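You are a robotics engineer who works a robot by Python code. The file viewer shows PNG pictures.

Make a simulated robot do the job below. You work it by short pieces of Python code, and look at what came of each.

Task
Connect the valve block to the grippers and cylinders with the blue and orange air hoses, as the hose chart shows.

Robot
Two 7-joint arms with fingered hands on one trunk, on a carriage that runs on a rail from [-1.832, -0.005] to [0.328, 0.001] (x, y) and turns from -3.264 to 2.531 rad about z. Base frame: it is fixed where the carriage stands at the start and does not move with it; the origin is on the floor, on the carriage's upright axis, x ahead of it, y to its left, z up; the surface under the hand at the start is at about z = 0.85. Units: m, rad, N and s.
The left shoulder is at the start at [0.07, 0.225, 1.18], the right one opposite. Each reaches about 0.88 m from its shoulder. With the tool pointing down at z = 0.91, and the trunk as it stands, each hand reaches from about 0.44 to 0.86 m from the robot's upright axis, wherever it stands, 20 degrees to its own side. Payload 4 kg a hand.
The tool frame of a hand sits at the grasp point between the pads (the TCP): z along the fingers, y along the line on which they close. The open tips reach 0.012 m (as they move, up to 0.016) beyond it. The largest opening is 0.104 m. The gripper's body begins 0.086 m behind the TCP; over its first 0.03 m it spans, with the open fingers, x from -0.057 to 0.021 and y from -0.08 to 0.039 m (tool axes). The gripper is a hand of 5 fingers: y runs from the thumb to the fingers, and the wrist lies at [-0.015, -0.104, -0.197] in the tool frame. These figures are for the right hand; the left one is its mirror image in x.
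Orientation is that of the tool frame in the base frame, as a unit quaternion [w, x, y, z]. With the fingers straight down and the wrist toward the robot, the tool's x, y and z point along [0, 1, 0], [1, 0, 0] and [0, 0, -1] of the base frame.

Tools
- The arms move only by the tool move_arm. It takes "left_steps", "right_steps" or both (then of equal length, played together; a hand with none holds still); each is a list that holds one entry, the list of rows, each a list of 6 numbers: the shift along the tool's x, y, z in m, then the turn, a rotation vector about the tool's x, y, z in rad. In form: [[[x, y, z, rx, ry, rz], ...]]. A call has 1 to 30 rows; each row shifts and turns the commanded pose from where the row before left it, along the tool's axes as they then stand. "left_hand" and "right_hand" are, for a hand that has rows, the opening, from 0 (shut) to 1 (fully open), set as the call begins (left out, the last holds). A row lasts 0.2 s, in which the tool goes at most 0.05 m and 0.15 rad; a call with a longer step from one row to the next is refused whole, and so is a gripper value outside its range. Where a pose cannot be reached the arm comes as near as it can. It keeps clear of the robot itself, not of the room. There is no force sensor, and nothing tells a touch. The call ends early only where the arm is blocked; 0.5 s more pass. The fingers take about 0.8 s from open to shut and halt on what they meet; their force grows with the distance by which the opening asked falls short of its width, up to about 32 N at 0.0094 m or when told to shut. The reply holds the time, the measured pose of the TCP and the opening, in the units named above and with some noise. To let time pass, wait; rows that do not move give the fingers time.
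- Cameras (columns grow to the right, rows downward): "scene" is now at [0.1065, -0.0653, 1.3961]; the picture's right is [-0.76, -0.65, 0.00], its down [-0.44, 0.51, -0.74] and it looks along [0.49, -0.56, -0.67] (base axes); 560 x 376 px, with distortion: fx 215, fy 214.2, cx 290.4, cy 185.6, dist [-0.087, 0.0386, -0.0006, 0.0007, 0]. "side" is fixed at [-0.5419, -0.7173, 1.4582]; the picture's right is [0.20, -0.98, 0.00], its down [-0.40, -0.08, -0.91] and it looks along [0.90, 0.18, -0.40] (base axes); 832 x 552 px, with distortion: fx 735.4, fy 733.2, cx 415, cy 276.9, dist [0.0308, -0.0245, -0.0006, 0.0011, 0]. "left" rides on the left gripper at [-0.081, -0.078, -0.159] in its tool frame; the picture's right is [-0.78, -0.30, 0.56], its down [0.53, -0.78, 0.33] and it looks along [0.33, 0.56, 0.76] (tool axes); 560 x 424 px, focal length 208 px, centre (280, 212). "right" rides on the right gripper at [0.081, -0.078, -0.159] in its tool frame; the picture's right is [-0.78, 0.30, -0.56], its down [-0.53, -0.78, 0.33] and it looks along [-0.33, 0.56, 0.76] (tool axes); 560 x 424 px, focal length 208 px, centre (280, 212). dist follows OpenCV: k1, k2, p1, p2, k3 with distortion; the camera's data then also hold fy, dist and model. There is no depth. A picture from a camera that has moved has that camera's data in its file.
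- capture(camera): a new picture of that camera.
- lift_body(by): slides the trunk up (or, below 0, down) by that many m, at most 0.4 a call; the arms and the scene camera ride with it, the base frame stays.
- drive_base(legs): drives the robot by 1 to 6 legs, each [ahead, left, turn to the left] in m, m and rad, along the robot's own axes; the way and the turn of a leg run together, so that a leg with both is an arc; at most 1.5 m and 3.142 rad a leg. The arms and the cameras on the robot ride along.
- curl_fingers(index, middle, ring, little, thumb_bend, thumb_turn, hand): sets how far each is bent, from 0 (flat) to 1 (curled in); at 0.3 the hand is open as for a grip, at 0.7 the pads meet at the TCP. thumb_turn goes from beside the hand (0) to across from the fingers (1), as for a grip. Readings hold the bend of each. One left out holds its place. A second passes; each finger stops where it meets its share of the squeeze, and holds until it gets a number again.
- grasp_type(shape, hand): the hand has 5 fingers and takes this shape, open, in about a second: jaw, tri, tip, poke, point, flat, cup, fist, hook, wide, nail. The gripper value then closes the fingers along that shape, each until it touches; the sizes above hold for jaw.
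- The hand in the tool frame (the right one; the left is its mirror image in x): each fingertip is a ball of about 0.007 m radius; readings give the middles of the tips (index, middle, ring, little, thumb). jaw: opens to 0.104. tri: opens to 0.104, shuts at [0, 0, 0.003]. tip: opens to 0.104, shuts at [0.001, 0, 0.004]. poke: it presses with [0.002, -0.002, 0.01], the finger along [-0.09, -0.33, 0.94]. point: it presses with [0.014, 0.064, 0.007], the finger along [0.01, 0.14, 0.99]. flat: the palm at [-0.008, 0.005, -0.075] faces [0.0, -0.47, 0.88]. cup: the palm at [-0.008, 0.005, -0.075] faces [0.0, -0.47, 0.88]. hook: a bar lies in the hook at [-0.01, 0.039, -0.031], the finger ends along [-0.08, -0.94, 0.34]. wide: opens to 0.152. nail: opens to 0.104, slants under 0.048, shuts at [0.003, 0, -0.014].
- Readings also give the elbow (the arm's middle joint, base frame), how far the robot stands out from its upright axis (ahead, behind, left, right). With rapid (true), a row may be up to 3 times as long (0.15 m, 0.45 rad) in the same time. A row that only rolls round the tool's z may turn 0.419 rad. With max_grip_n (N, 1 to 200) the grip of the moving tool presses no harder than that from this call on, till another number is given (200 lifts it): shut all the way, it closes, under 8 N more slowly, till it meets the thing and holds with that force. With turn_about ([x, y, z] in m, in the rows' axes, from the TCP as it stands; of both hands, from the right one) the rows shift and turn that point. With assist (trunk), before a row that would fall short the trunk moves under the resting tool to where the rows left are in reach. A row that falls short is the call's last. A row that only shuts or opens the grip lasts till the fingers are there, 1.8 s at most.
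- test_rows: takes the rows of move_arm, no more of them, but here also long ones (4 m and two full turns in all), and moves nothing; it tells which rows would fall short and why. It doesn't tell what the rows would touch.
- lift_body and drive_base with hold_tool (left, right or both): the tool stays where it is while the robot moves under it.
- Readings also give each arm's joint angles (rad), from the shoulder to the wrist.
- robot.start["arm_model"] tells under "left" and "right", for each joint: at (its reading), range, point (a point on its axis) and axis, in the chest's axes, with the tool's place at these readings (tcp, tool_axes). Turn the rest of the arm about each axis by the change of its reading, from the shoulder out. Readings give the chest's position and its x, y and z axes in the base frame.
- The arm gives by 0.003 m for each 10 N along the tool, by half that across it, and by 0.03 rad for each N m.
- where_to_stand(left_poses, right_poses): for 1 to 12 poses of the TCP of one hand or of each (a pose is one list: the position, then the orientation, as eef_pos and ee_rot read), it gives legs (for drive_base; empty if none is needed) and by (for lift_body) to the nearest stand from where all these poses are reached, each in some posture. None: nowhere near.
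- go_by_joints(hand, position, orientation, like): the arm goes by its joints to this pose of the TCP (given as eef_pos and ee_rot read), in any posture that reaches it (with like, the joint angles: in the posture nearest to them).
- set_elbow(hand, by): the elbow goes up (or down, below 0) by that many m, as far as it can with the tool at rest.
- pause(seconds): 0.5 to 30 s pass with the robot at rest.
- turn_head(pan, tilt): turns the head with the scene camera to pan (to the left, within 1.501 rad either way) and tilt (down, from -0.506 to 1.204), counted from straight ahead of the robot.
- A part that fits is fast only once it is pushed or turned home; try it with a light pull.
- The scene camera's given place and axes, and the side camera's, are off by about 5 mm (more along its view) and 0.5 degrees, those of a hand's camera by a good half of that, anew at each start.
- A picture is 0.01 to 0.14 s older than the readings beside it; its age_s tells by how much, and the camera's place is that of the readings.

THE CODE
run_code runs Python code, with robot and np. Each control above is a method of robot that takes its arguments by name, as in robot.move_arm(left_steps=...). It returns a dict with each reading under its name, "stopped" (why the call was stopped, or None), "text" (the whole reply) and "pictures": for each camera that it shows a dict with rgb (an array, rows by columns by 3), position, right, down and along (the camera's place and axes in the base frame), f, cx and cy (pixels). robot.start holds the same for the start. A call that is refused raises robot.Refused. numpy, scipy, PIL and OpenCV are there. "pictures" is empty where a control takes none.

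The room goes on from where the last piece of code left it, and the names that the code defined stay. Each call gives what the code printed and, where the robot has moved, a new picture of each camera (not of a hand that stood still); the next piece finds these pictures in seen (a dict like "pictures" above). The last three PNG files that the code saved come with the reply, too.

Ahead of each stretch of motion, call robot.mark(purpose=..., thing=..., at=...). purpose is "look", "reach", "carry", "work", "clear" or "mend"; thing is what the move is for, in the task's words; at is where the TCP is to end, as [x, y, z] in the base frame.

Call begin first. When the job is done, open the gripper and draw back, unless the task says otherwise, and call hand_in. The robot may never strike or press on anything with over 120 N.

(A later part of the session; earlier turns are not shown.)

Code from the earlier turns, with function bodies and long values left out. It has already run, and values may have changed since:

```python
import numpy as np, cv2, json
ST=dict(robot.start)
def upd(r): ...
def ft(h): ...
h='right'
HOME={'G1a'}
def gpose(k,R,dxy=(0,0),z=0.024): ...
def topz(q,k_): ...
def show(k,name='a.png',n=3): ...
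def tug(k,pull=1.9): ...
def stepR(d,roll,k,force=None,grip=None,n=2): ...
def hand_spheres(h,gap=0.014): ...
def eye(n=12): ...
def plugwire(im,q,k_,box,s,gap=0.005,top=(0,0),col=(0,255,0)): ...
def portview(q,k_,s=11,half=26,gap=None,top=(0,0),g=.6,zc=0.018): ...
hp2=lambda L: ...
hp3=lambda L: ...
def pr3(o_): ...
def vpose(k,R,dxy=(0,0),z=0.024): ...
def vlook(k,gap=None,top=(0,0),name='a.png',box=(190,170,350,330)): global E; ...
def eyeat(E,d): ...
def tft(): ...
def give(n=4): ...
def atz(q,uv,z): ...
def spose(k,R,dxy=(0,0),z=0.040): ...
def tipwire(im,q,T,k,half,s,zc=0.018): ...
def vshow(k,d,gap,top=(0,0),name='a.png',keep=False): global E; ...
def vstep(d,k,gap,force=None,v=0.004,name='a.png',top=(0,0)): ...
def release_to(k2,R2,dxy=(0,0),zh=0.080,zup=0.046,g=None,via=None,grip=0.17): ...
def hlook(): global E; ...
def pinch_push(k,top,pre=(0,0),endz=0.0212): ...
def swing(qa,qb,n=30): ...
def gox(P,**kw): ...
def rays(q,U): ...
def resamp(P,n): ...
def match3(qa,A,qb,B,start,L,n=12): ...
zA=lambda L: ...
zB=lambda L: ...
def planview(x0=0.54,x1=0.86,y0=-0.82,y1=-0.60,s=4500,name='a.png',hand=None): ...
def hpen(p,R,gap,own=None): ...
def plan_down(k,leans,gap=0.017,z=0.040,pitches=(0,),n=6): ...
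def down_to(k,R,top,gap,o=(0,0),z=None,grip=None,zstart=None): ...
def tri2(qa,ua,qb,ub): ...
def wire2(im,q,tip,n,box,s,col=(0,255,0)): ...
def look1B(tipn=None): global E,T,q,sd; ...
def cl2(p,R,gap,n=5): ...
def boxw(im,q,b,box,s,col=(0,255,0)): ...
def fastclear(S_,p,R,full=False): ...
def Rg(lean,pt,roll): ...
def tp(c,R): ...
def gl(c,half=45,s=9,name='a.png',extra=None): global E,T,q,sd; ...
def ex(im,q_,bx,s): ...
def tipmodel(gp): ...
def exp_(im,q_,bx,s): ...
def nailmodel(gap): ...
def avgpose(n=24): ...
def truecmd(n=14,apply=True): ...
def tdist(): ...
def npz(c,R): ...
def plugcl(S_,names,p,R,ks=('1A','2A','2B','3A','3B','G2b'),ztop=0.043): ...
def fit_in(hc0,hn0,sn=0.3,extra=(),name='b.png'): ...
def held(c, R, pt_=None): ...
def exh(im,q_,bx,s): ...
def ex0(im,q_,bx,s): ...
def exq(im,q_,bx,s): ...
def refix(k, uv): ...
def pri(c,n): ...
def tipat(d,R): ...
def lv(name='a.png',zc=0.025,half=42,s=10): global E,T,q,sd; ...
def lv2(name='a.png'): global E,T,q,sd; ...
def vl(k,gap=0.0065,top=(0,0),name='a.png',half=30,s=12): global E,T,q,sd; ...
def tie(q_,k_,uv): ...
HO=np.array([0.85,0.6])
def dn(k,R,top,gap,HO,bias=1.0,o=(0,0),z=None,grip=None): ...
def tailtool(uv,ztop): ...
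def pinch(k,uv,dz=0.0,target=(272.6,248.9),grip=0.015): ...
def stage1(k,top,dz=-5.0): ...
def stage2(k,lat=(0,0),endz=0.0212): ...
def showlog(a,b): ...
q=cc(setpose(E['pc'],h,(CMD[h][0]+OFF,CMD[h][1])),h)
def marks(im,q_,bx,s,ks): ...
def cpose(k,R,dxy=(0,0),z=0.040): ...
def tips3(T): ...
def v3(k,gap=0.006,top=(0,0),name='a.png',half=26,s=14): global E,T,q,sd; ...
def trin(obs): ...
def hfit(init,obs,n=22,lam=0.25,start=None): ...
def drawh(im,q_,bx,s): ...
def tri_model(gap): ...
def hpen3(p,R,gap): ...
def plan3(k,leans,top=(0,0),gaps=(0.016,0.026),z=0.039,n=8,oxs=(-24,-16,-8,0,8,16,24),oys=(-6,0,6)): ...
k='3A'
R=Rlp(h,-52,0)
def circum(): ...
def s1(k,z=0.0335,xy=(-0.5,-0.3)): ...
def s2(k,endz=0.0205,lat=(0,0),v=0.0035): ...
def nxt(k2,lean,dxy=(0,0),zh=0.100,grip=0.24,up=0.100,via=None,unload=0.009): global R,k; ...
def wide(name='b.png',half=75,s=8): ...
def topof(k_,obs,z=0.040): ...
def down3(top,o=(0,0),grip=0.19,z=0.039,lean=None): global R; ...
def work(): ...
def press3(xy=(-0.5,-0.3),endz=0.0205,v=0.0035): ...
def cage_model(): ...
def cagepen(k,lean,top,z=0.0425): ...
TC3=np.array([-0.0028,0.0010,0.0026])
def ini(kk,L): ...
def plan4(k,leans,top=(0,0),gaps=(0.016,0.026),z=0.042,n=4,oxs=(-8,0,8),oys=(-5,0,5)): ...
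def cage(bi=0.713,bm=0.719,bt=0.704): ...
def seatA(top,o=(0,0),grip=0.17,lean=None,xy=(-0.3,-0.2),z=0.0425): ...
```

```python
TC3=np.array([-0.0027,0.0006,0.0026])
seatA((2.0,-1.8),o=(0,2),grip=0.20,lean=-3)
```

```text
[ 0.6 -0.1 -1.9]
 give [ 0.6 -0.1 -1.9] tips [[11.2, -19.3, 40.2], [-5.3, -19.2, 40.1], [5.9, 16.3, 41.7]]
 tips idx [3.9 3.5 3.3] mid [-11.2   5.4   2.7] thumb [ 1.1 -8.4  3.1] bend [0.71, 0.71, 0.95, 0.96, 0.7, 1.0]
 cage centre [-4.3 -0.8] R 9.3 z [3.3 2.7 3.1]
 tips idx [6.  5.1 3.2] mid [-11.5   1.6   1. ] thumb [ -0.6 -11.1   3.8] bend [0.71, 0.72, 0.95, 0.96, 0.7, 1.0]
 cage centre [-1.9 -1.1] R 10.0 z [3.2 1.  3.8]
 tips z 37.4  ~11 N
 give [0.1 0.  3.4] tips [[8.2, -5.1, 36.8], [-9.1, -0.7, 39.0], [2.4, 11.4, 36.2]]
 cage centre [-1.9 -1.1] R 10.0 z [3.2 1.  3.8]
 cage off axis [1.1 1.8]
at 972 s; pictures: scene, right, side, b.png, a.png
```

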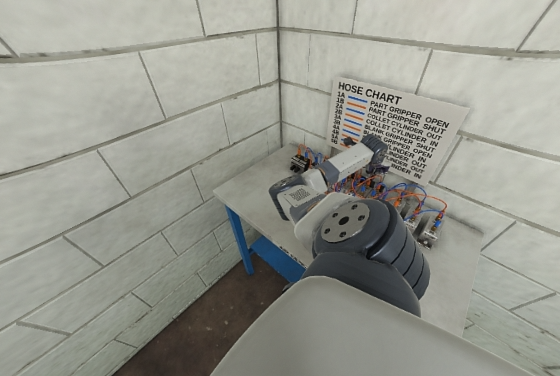

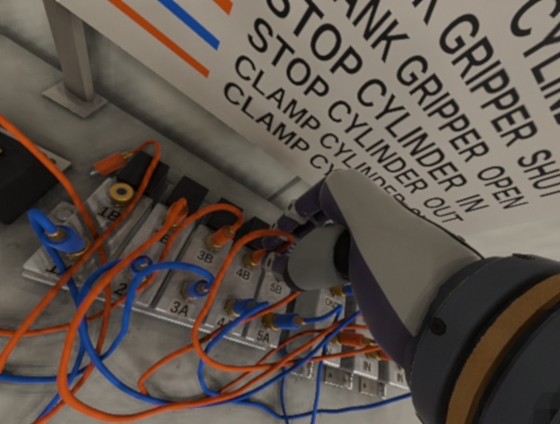

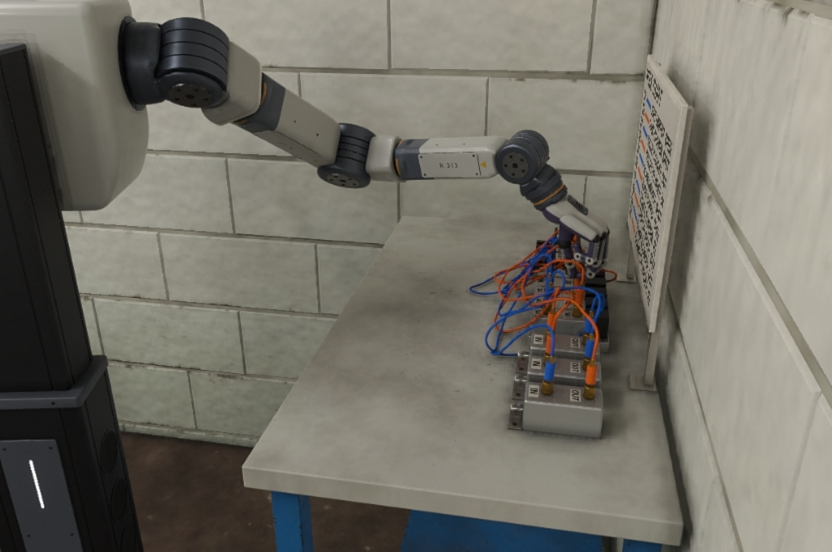

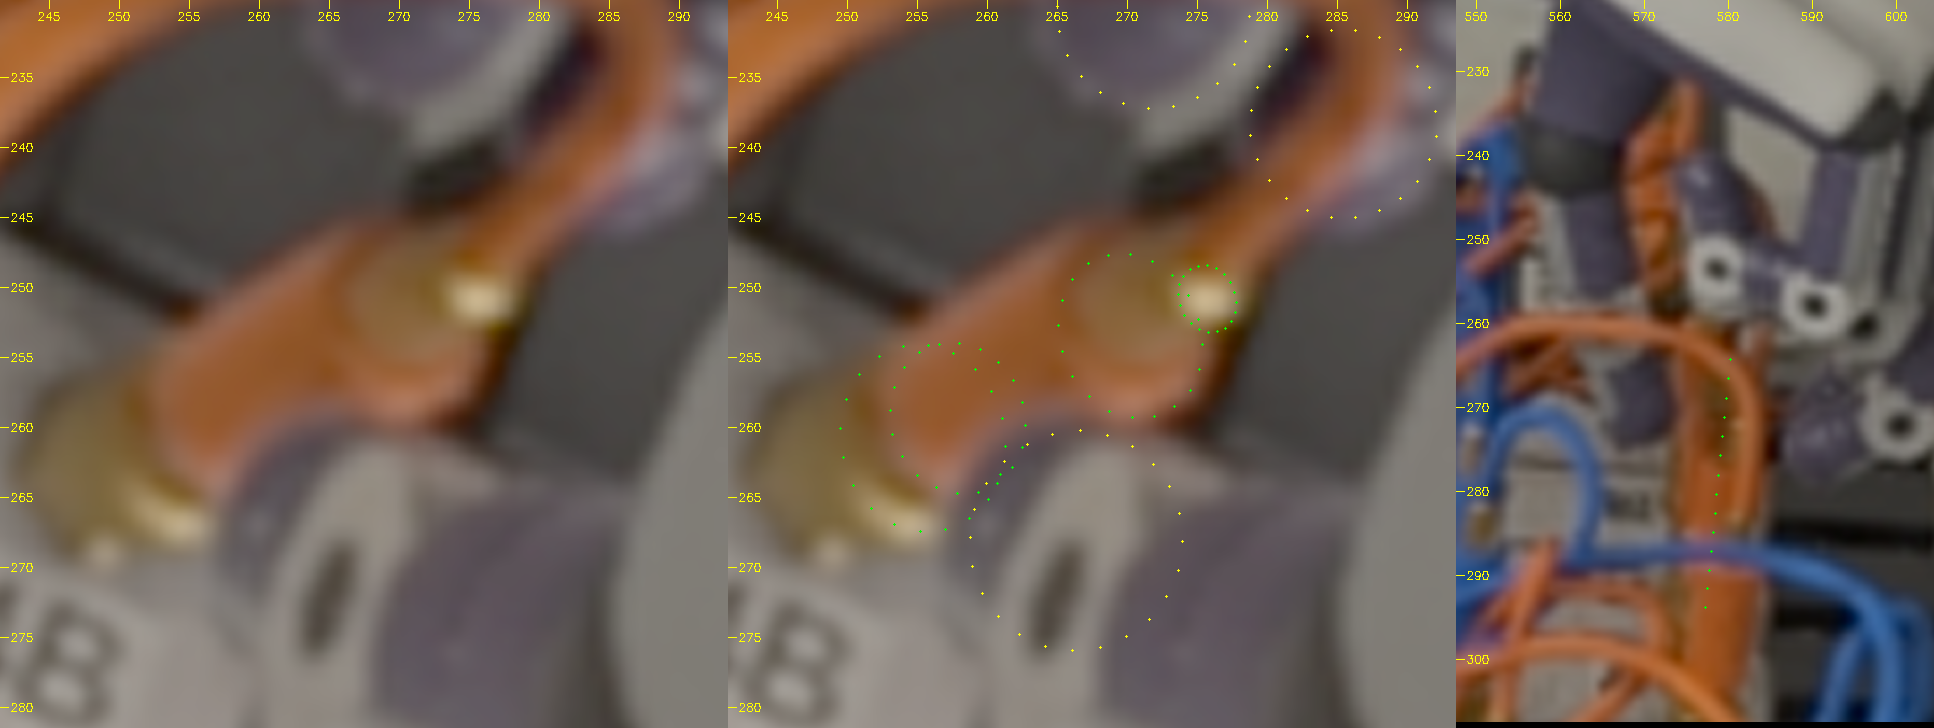

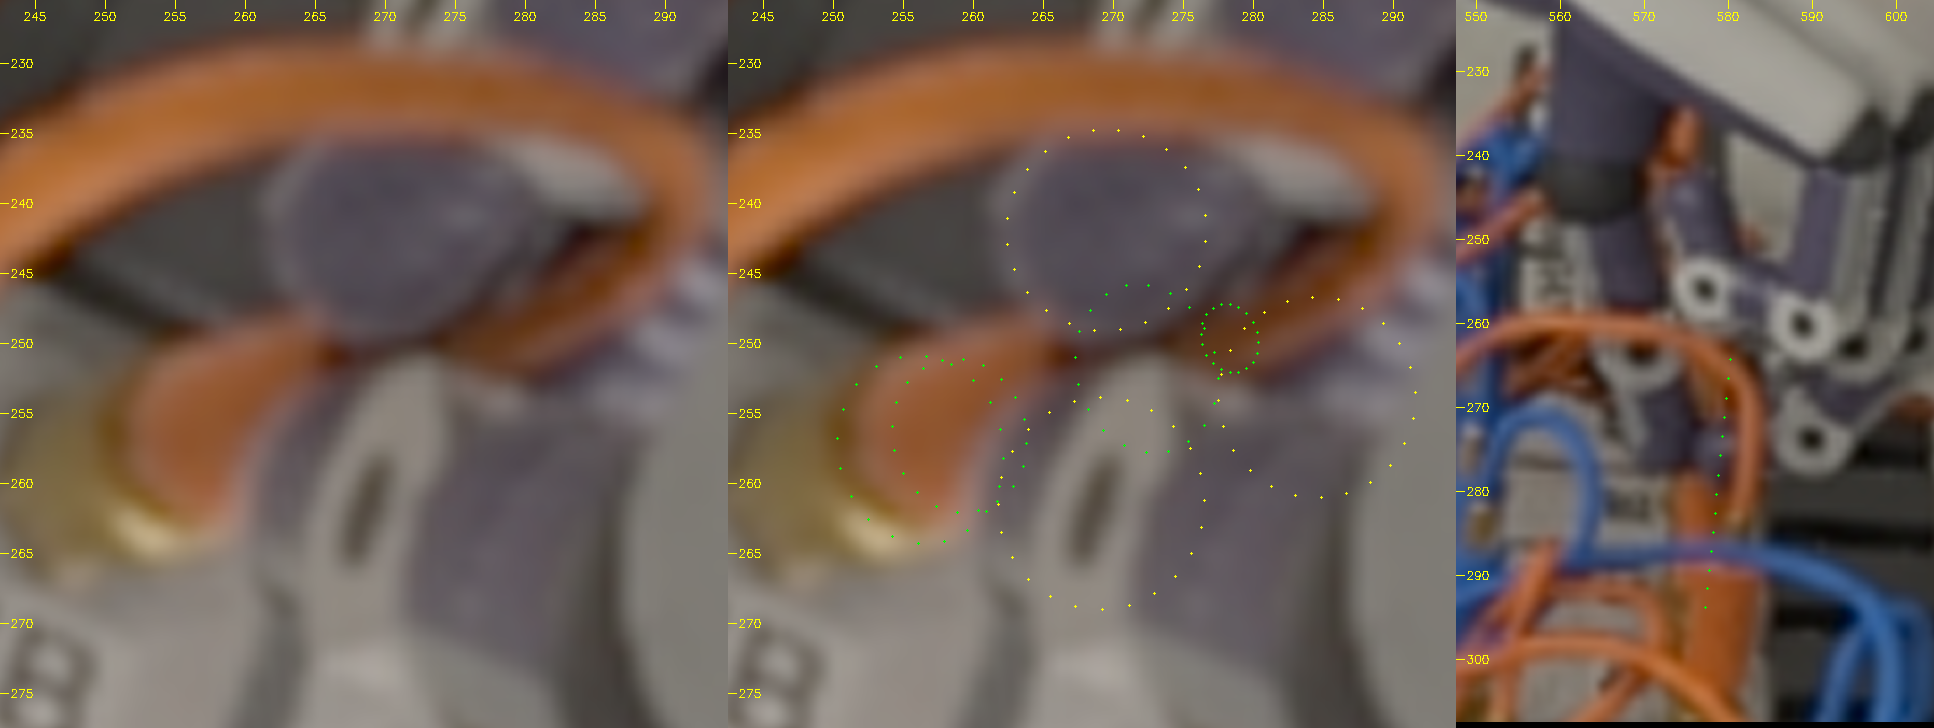

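```python
g=s2(k,lat=(-0.7,-1.1),v=0.004,endz=0.0205); v3(k,0.0,(0,0))
```

```text
tips idx [6.  5.1 3.2] mid [-10.4   4.4   1. ] thumb [ 0.3 -7.7  3.5] bend [0.71, 0.72, 0.95, 0.96, 0.7, 1.0]
 cage centre [-2.  1.] R 9.0 z [3.2 1.  3.5]
 tips z 31.4  ~36 N
 give [-1.3  1.  10.9] tips [[6.8, -5.7, 30.8], [-9.6, -4.2, 33.0], [1.8, 7.4, 30.5]]
at 974 s; pictures: scene, right, side, a.png
```

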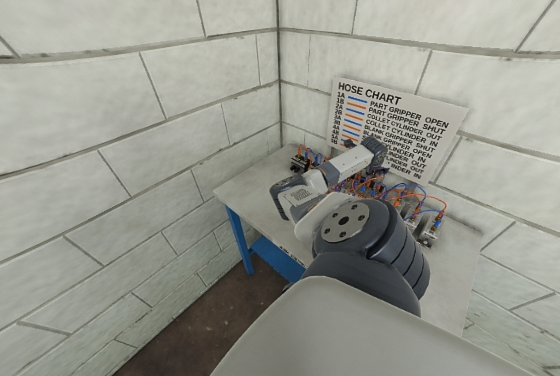

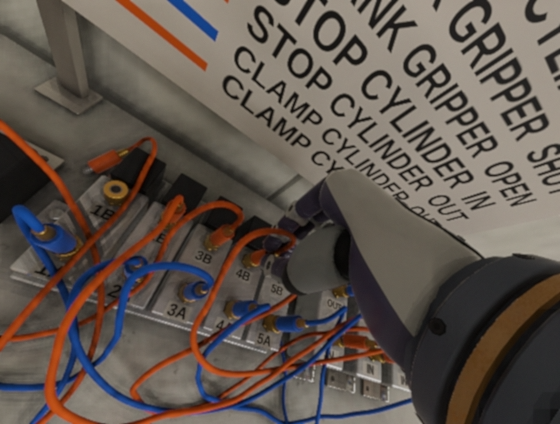

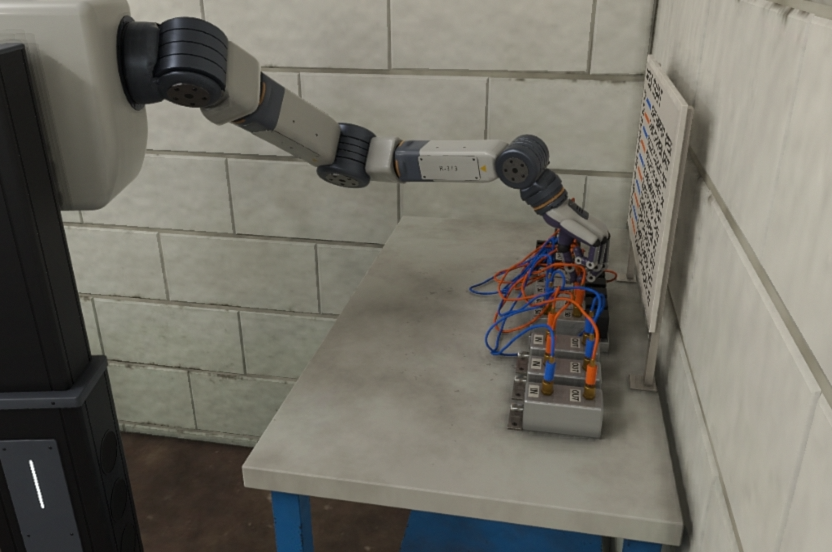

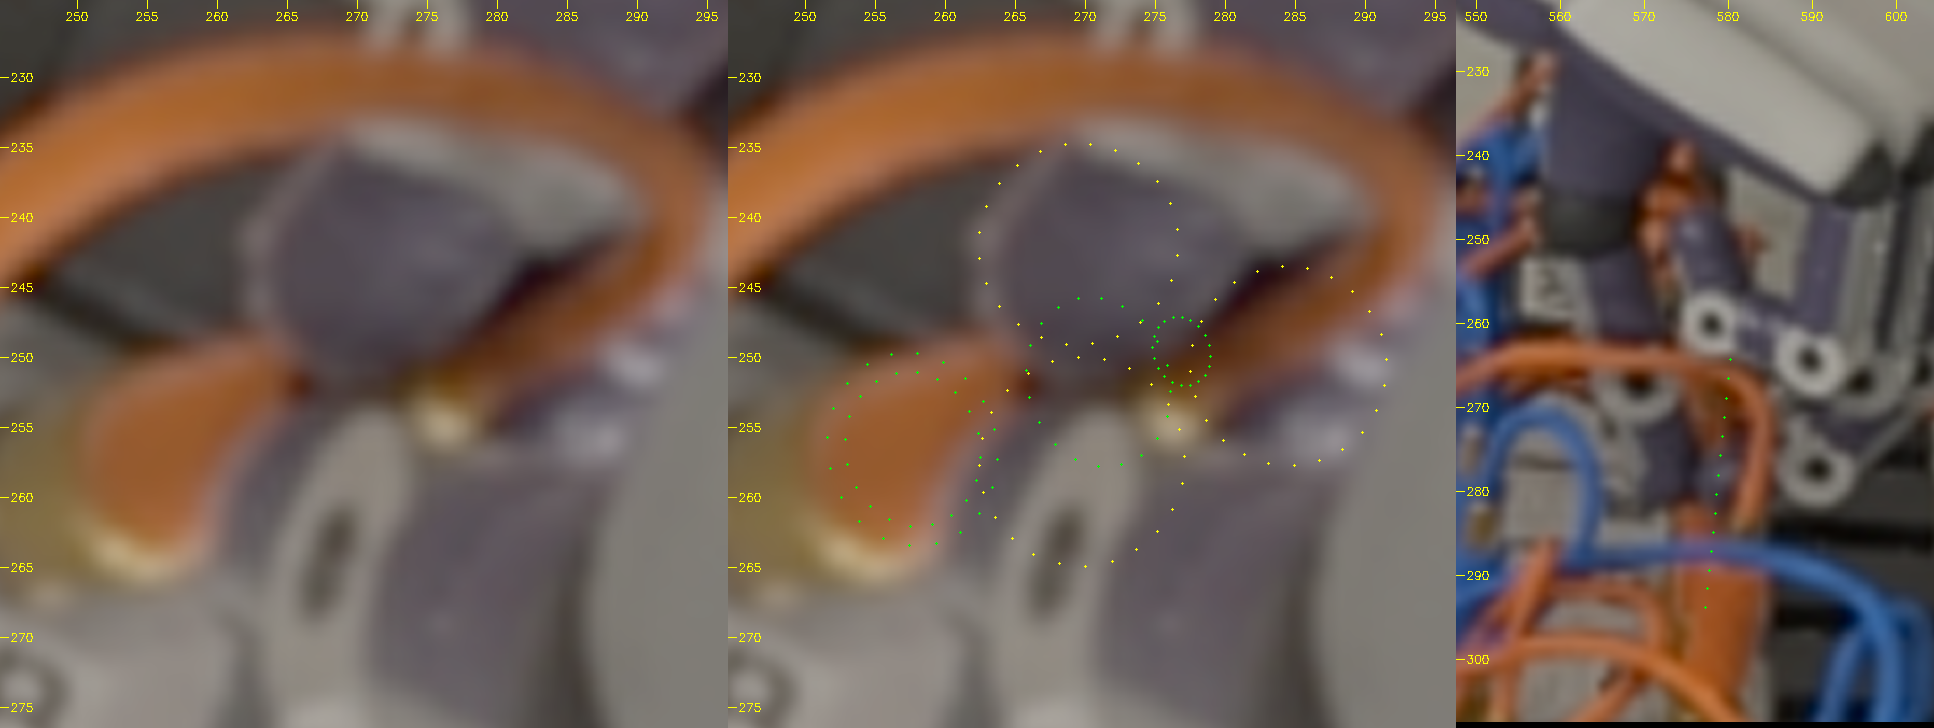

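```python
HOME.add('4B')
if nxt('5B',25,(1,-1),zh=0.092,grip=0.2,up=0.095,unload=0.010): v3(k,0.006,(0.5,0.5)); wide(half=90,s=7); qI=q
```

```text
9 rows; clear (0.0396, 'chart', 'mid')
 give [ 0.  -1.2 -1.1] tips [[18.9, -12.5, 89.6], [2.5, -19.1, 90.2], [-4.6, 16.1, 90.6]]
at 976 s; pictures: scene, right, side, a.png, b.png
```

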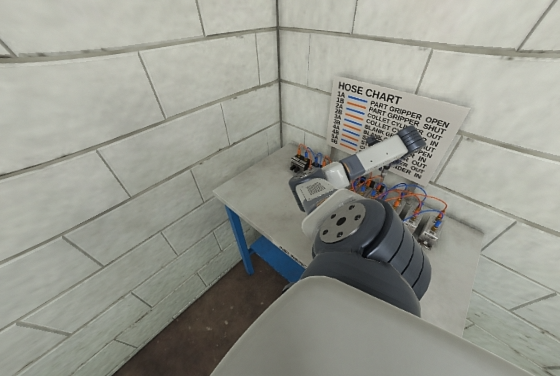

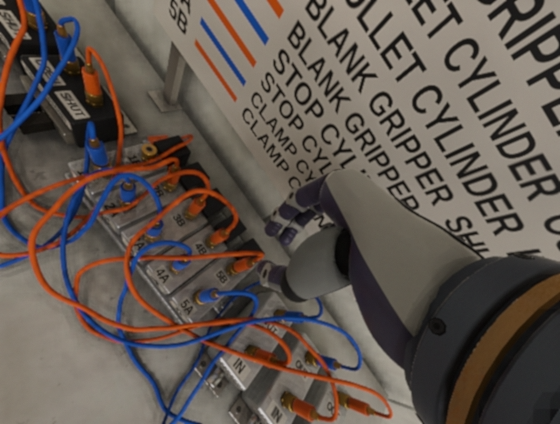

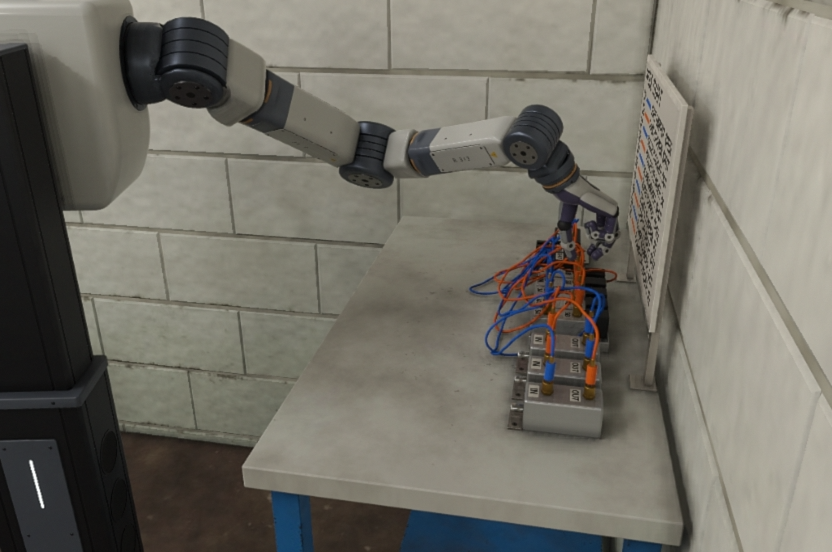

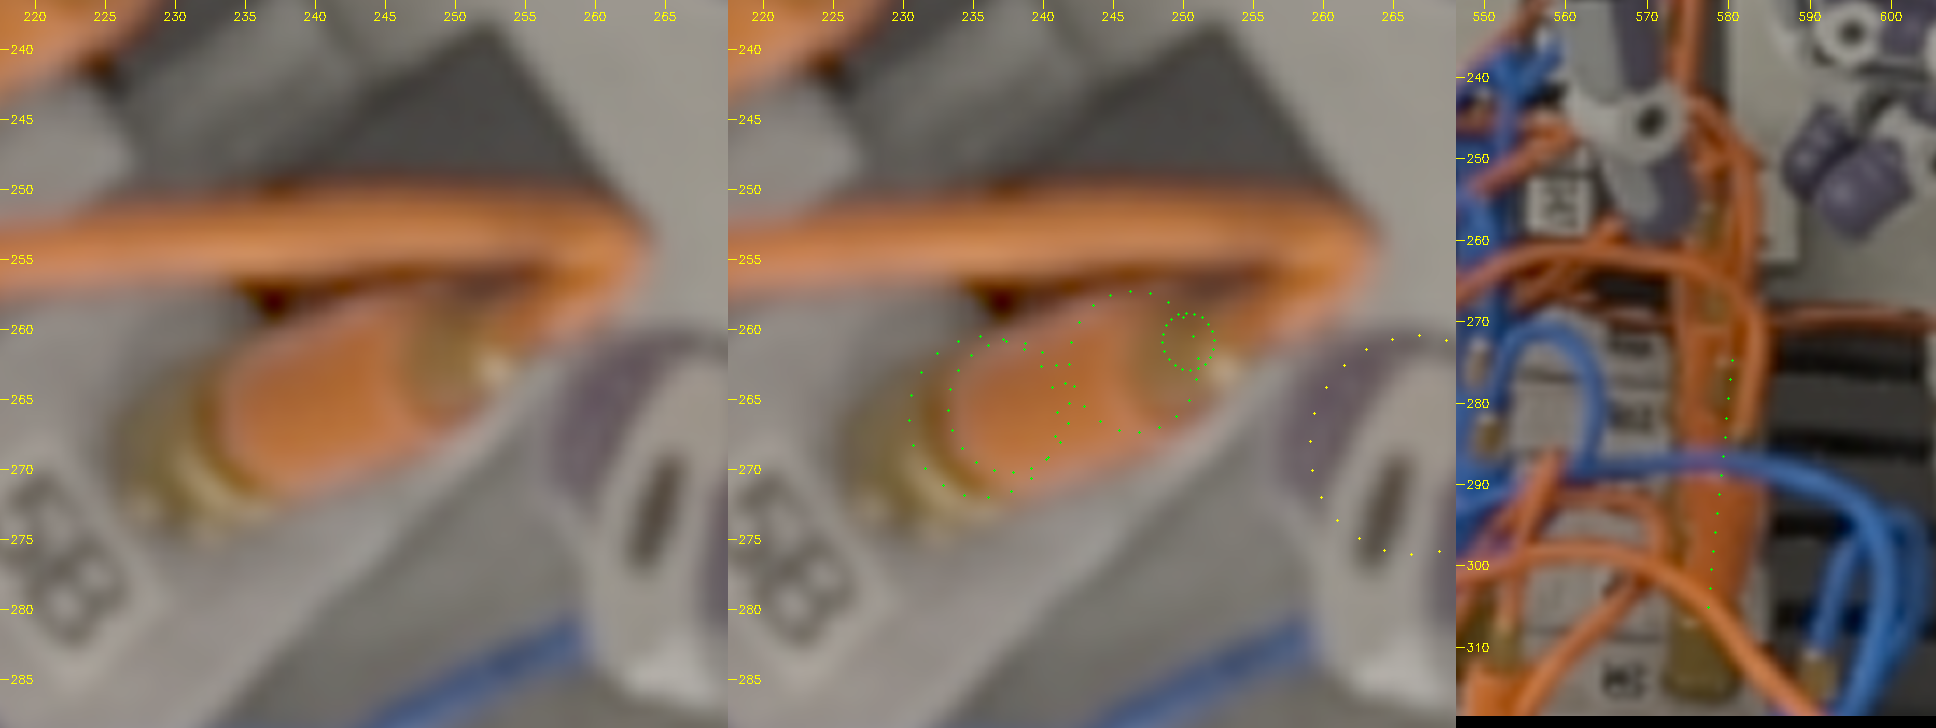

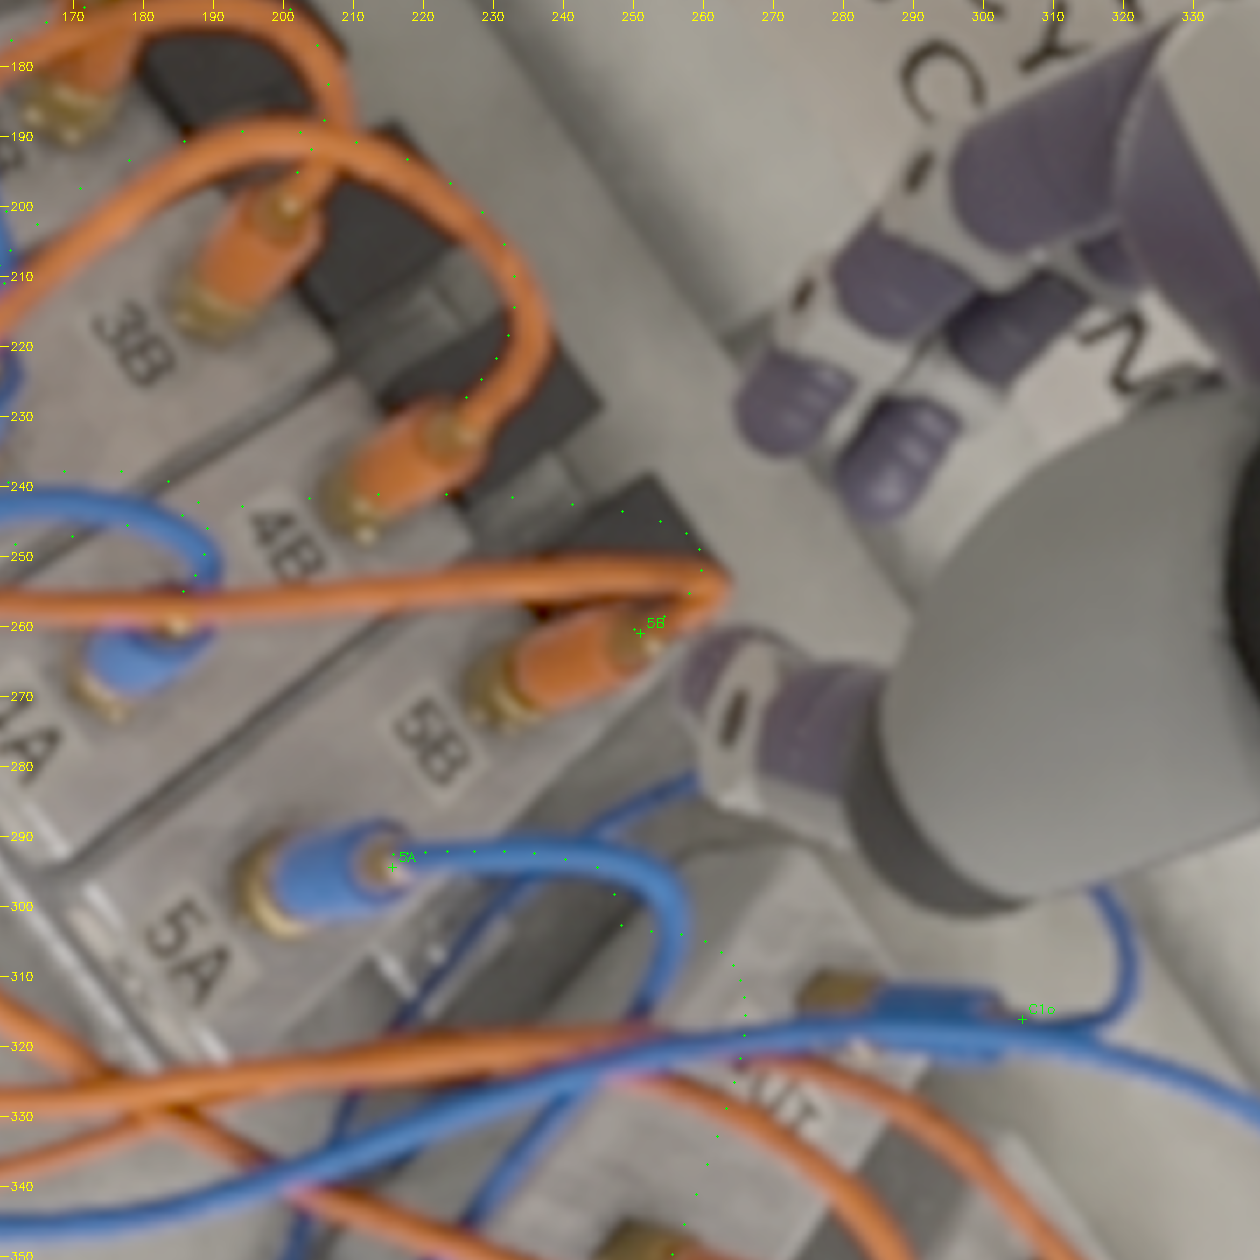

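```python
seatA((-1.0,-1.8),o=(0,1),grip=0.18)
```

```text
[ 0.1 -0.3 -1.3]
 give [ 0.1 -0.3 -1.3] tips [[16.0, -12.3, 40.2], [-0.8, -18.7, 39.8], [-7.1, 15.4, 41.1]]
 tips idx [6.1 4.2 2.8] mid [-11.1   5.5   1.6] thumb [ 0.7 -8.3  2.9] bend [0.71, 0.71, 0.95, 0.96, 0.7, 1.0]
 cage centre [-2.8  0.6] R 9.6 z [2.8 1.6 2.9]
 tips idx [5.8 4.9 3.1] mid [-11.    4.8   1.3] thumb [-1.  -7.6  3.4] bend [0.71, 0.71, 0.95, 0.96, 0.7, 1.0]
 cage centre [-2.6  1.4] R 9.1 z [3.1 1.3 3.4]
 tips z 36.9  ~10 N
 give [-1.1 -0.3  2.9] tips [[8.7, -0.7, 36.4], [-6.6, -7.7, 38.2], [-2.8, 7.8, 36.1]]
 cage centre [-2.6  1.4] R 9.1 z [3.1 1.3 3.4]
 cage off axis [-0.  -0.7]
at 980 s; pictures: scene, right, side, b.png, a.png
```

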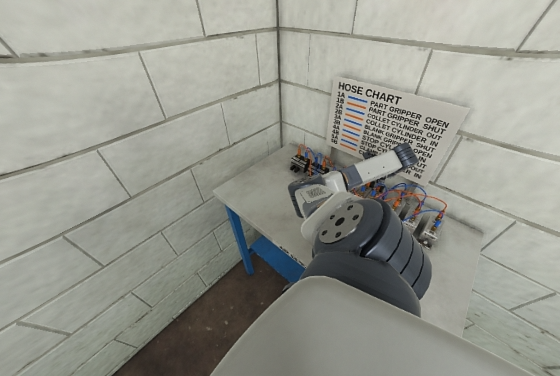

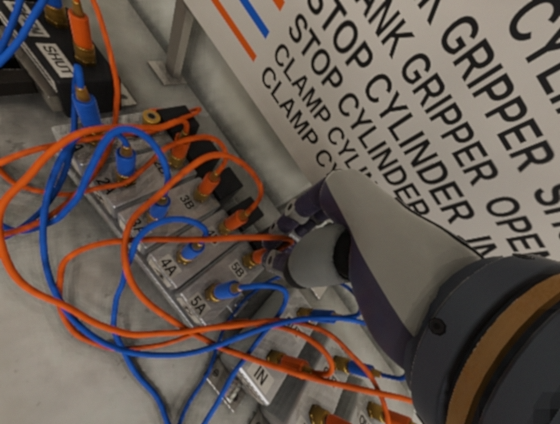

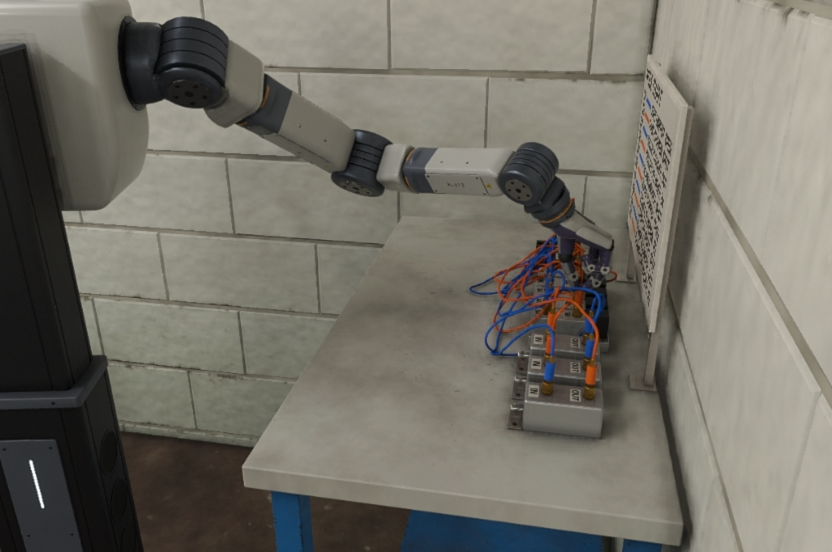

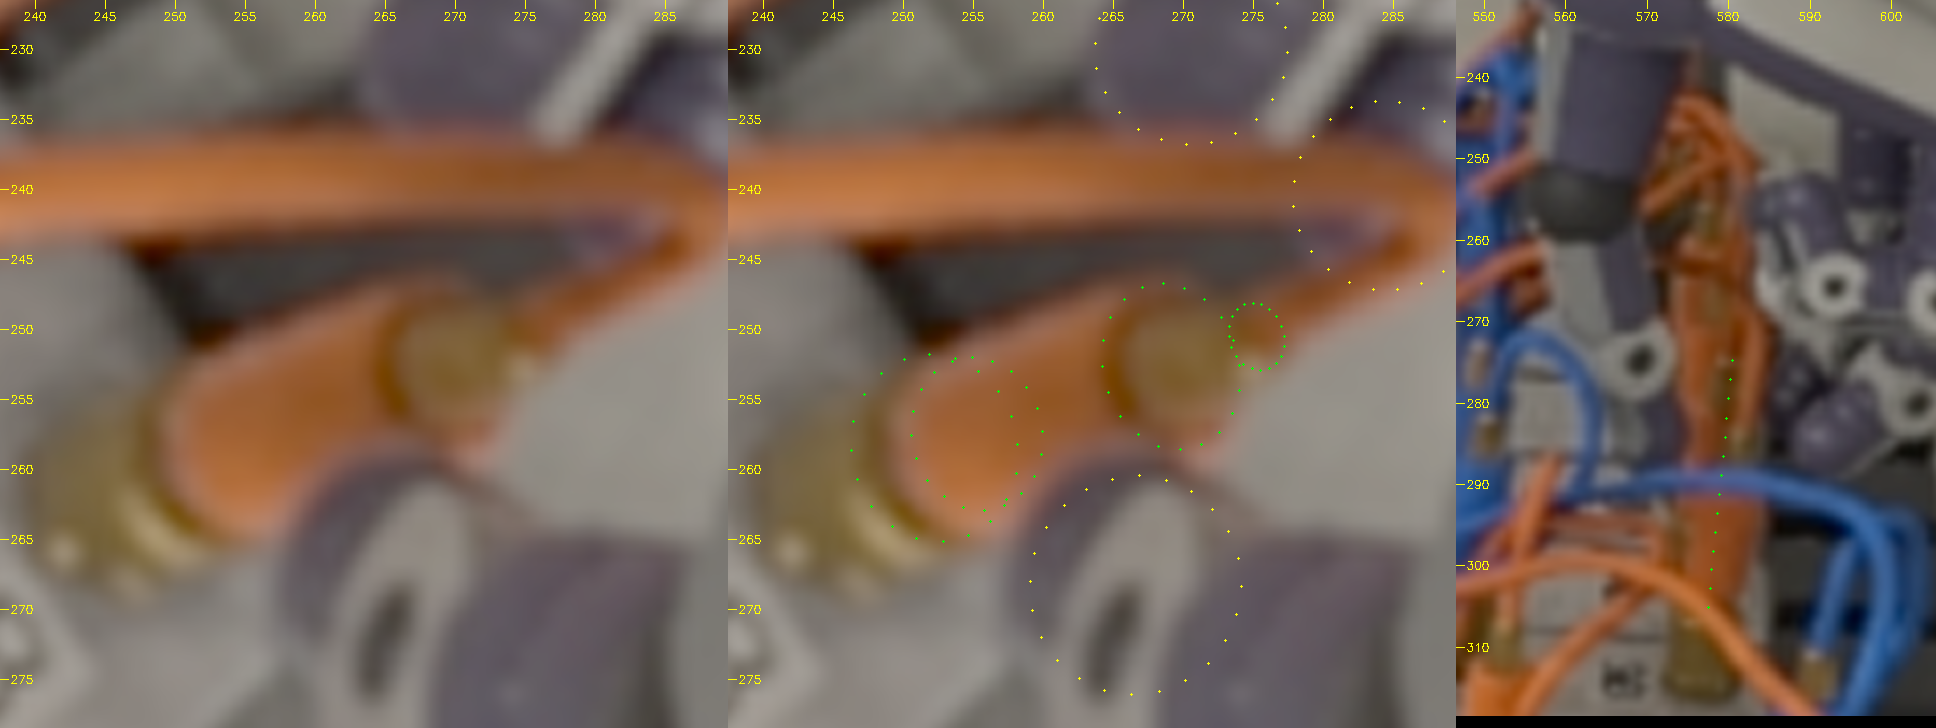

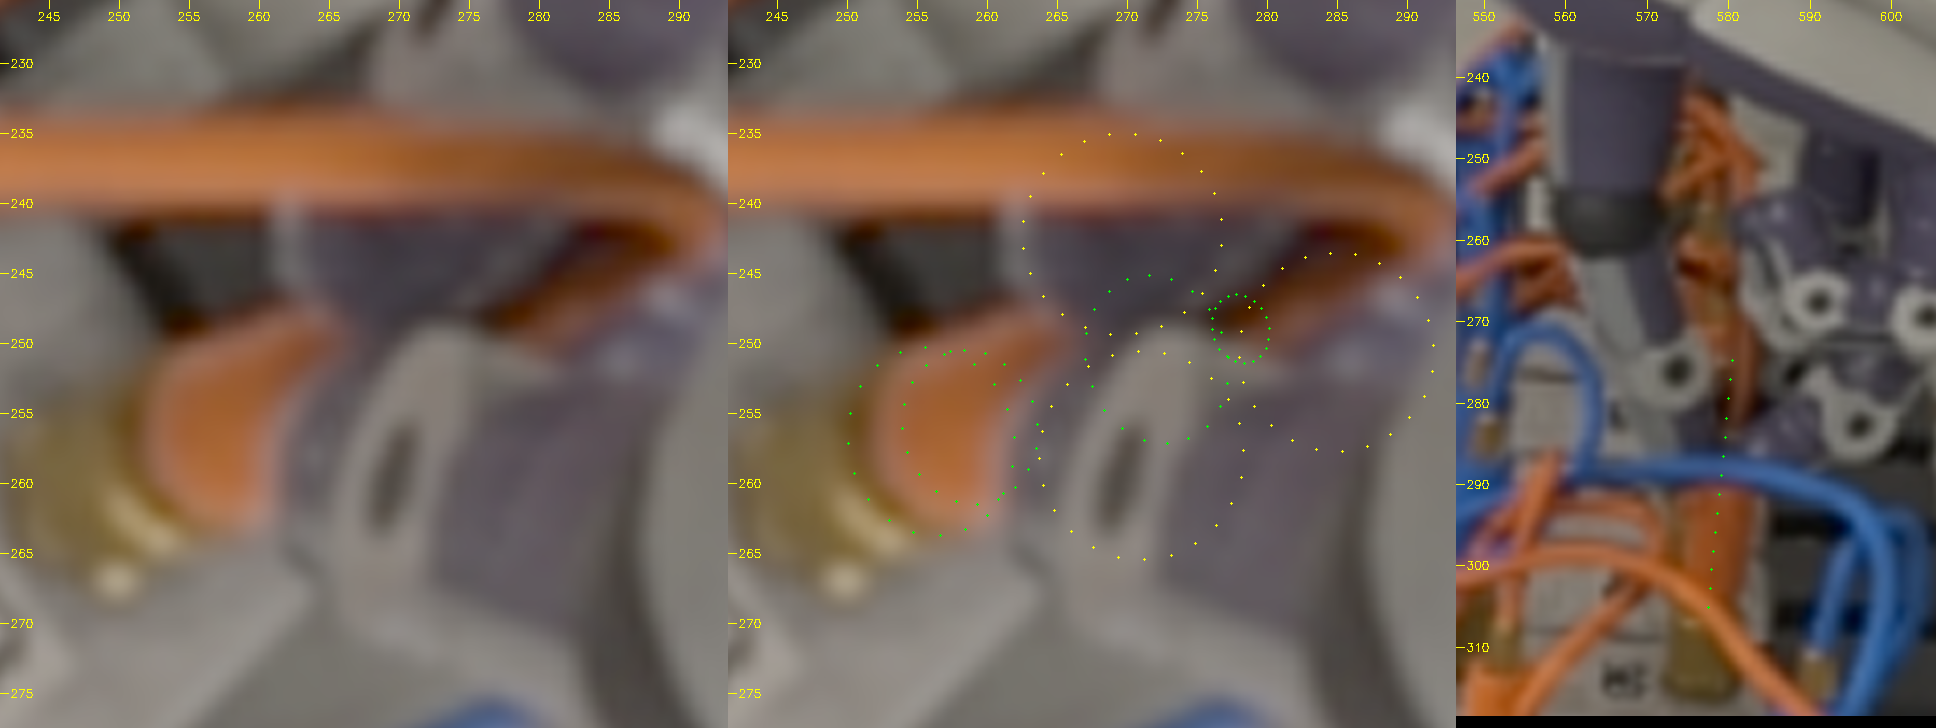

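```python
g=s2(k,lat=(0.2,0.4),v=0.004,endz=0.0208); v3(k,0.0,(0,0))
```

```text
tips idx [5.7 3.7 2.2] mid [-11.3   2.8   0.1] thumb [  0.4 -10.2   4.4] bend [0.71, 0.72, 0.95, 0.96, 0.7, 1.0]
 cage centre [-2.6 -1.1] R 9.6 z [2.2 0.1 4.4]
 tips z 32.0  ~37 N
 give [-0.1 -0.9 11.2] tips [[8.8, 0.5, 32.4], [-7.0, -5.9, 34.5], [-1.9, 10.8, 30.2]]
at 982 s; pictures: scene, right, side, a.png
```

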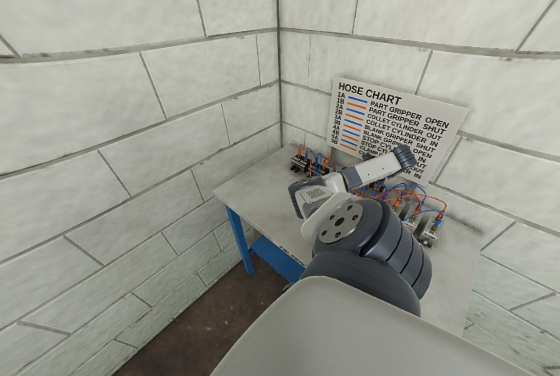

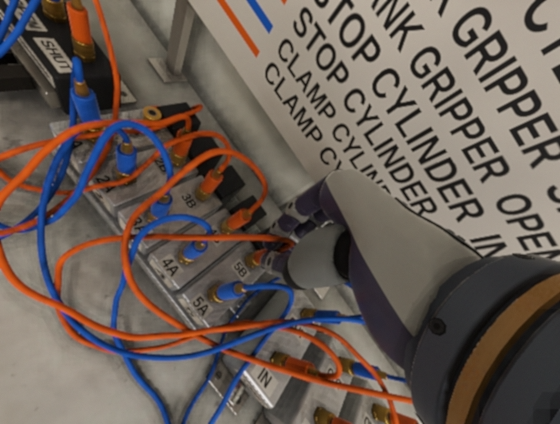

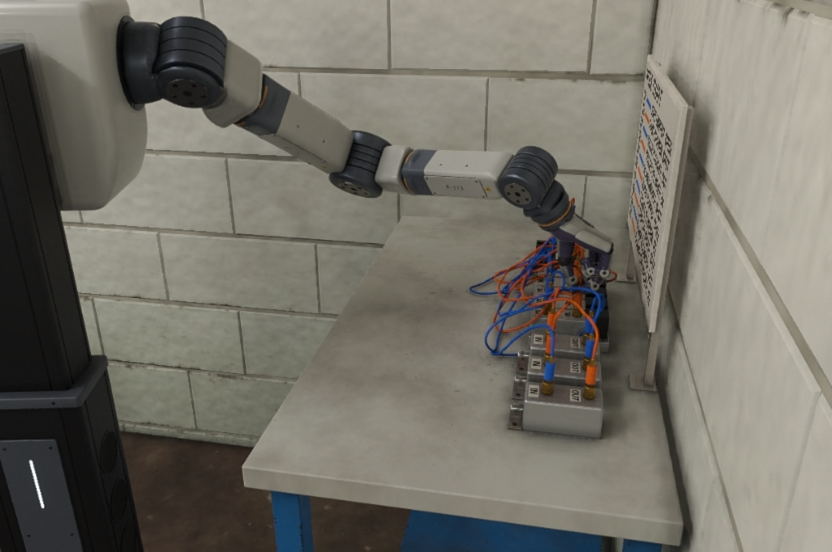

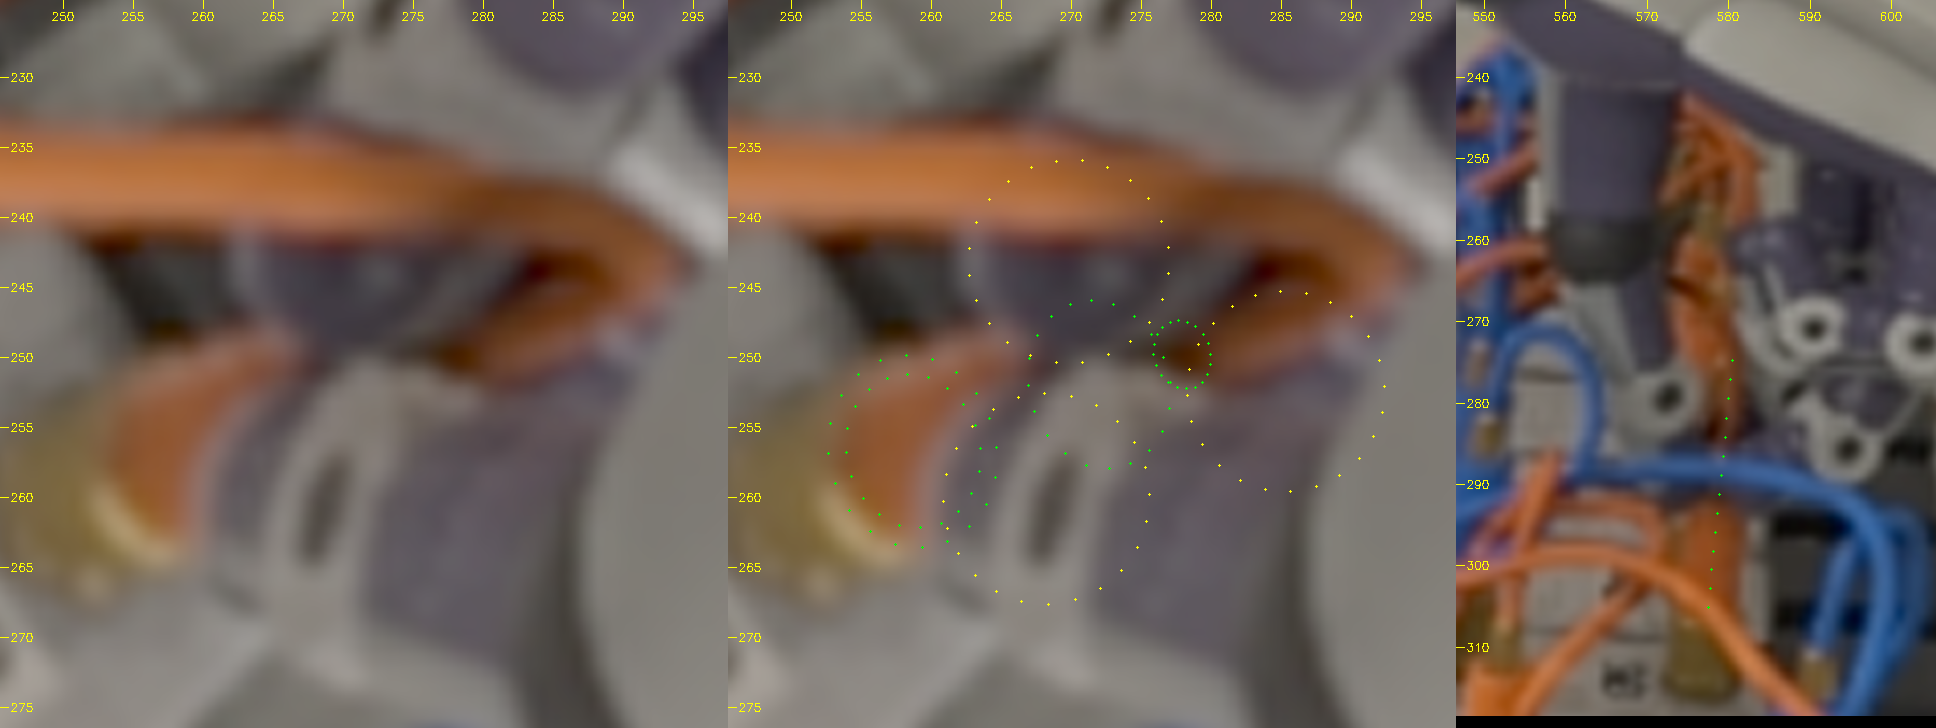

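```python
HOME.add('5B')
if nxt('5A',62,(0,-1),zh=0.090,grip=0.18,up=0.085,unload=0.010): v3(k,0.006,(0,-1)); wide(half=100,s=6); qJ=q
```

```text
10 rows; clear (0.0421, 'chart', 'mid')
 give [ 0.  -0.7 -0.9] tips [[19.7, 2.5, 87.8], [11.1, -14.4, 88.2], [-14.7, 9.2, 90.2]]
at 984 s; pictures: scene, right, left, side, a.png, b.png
```

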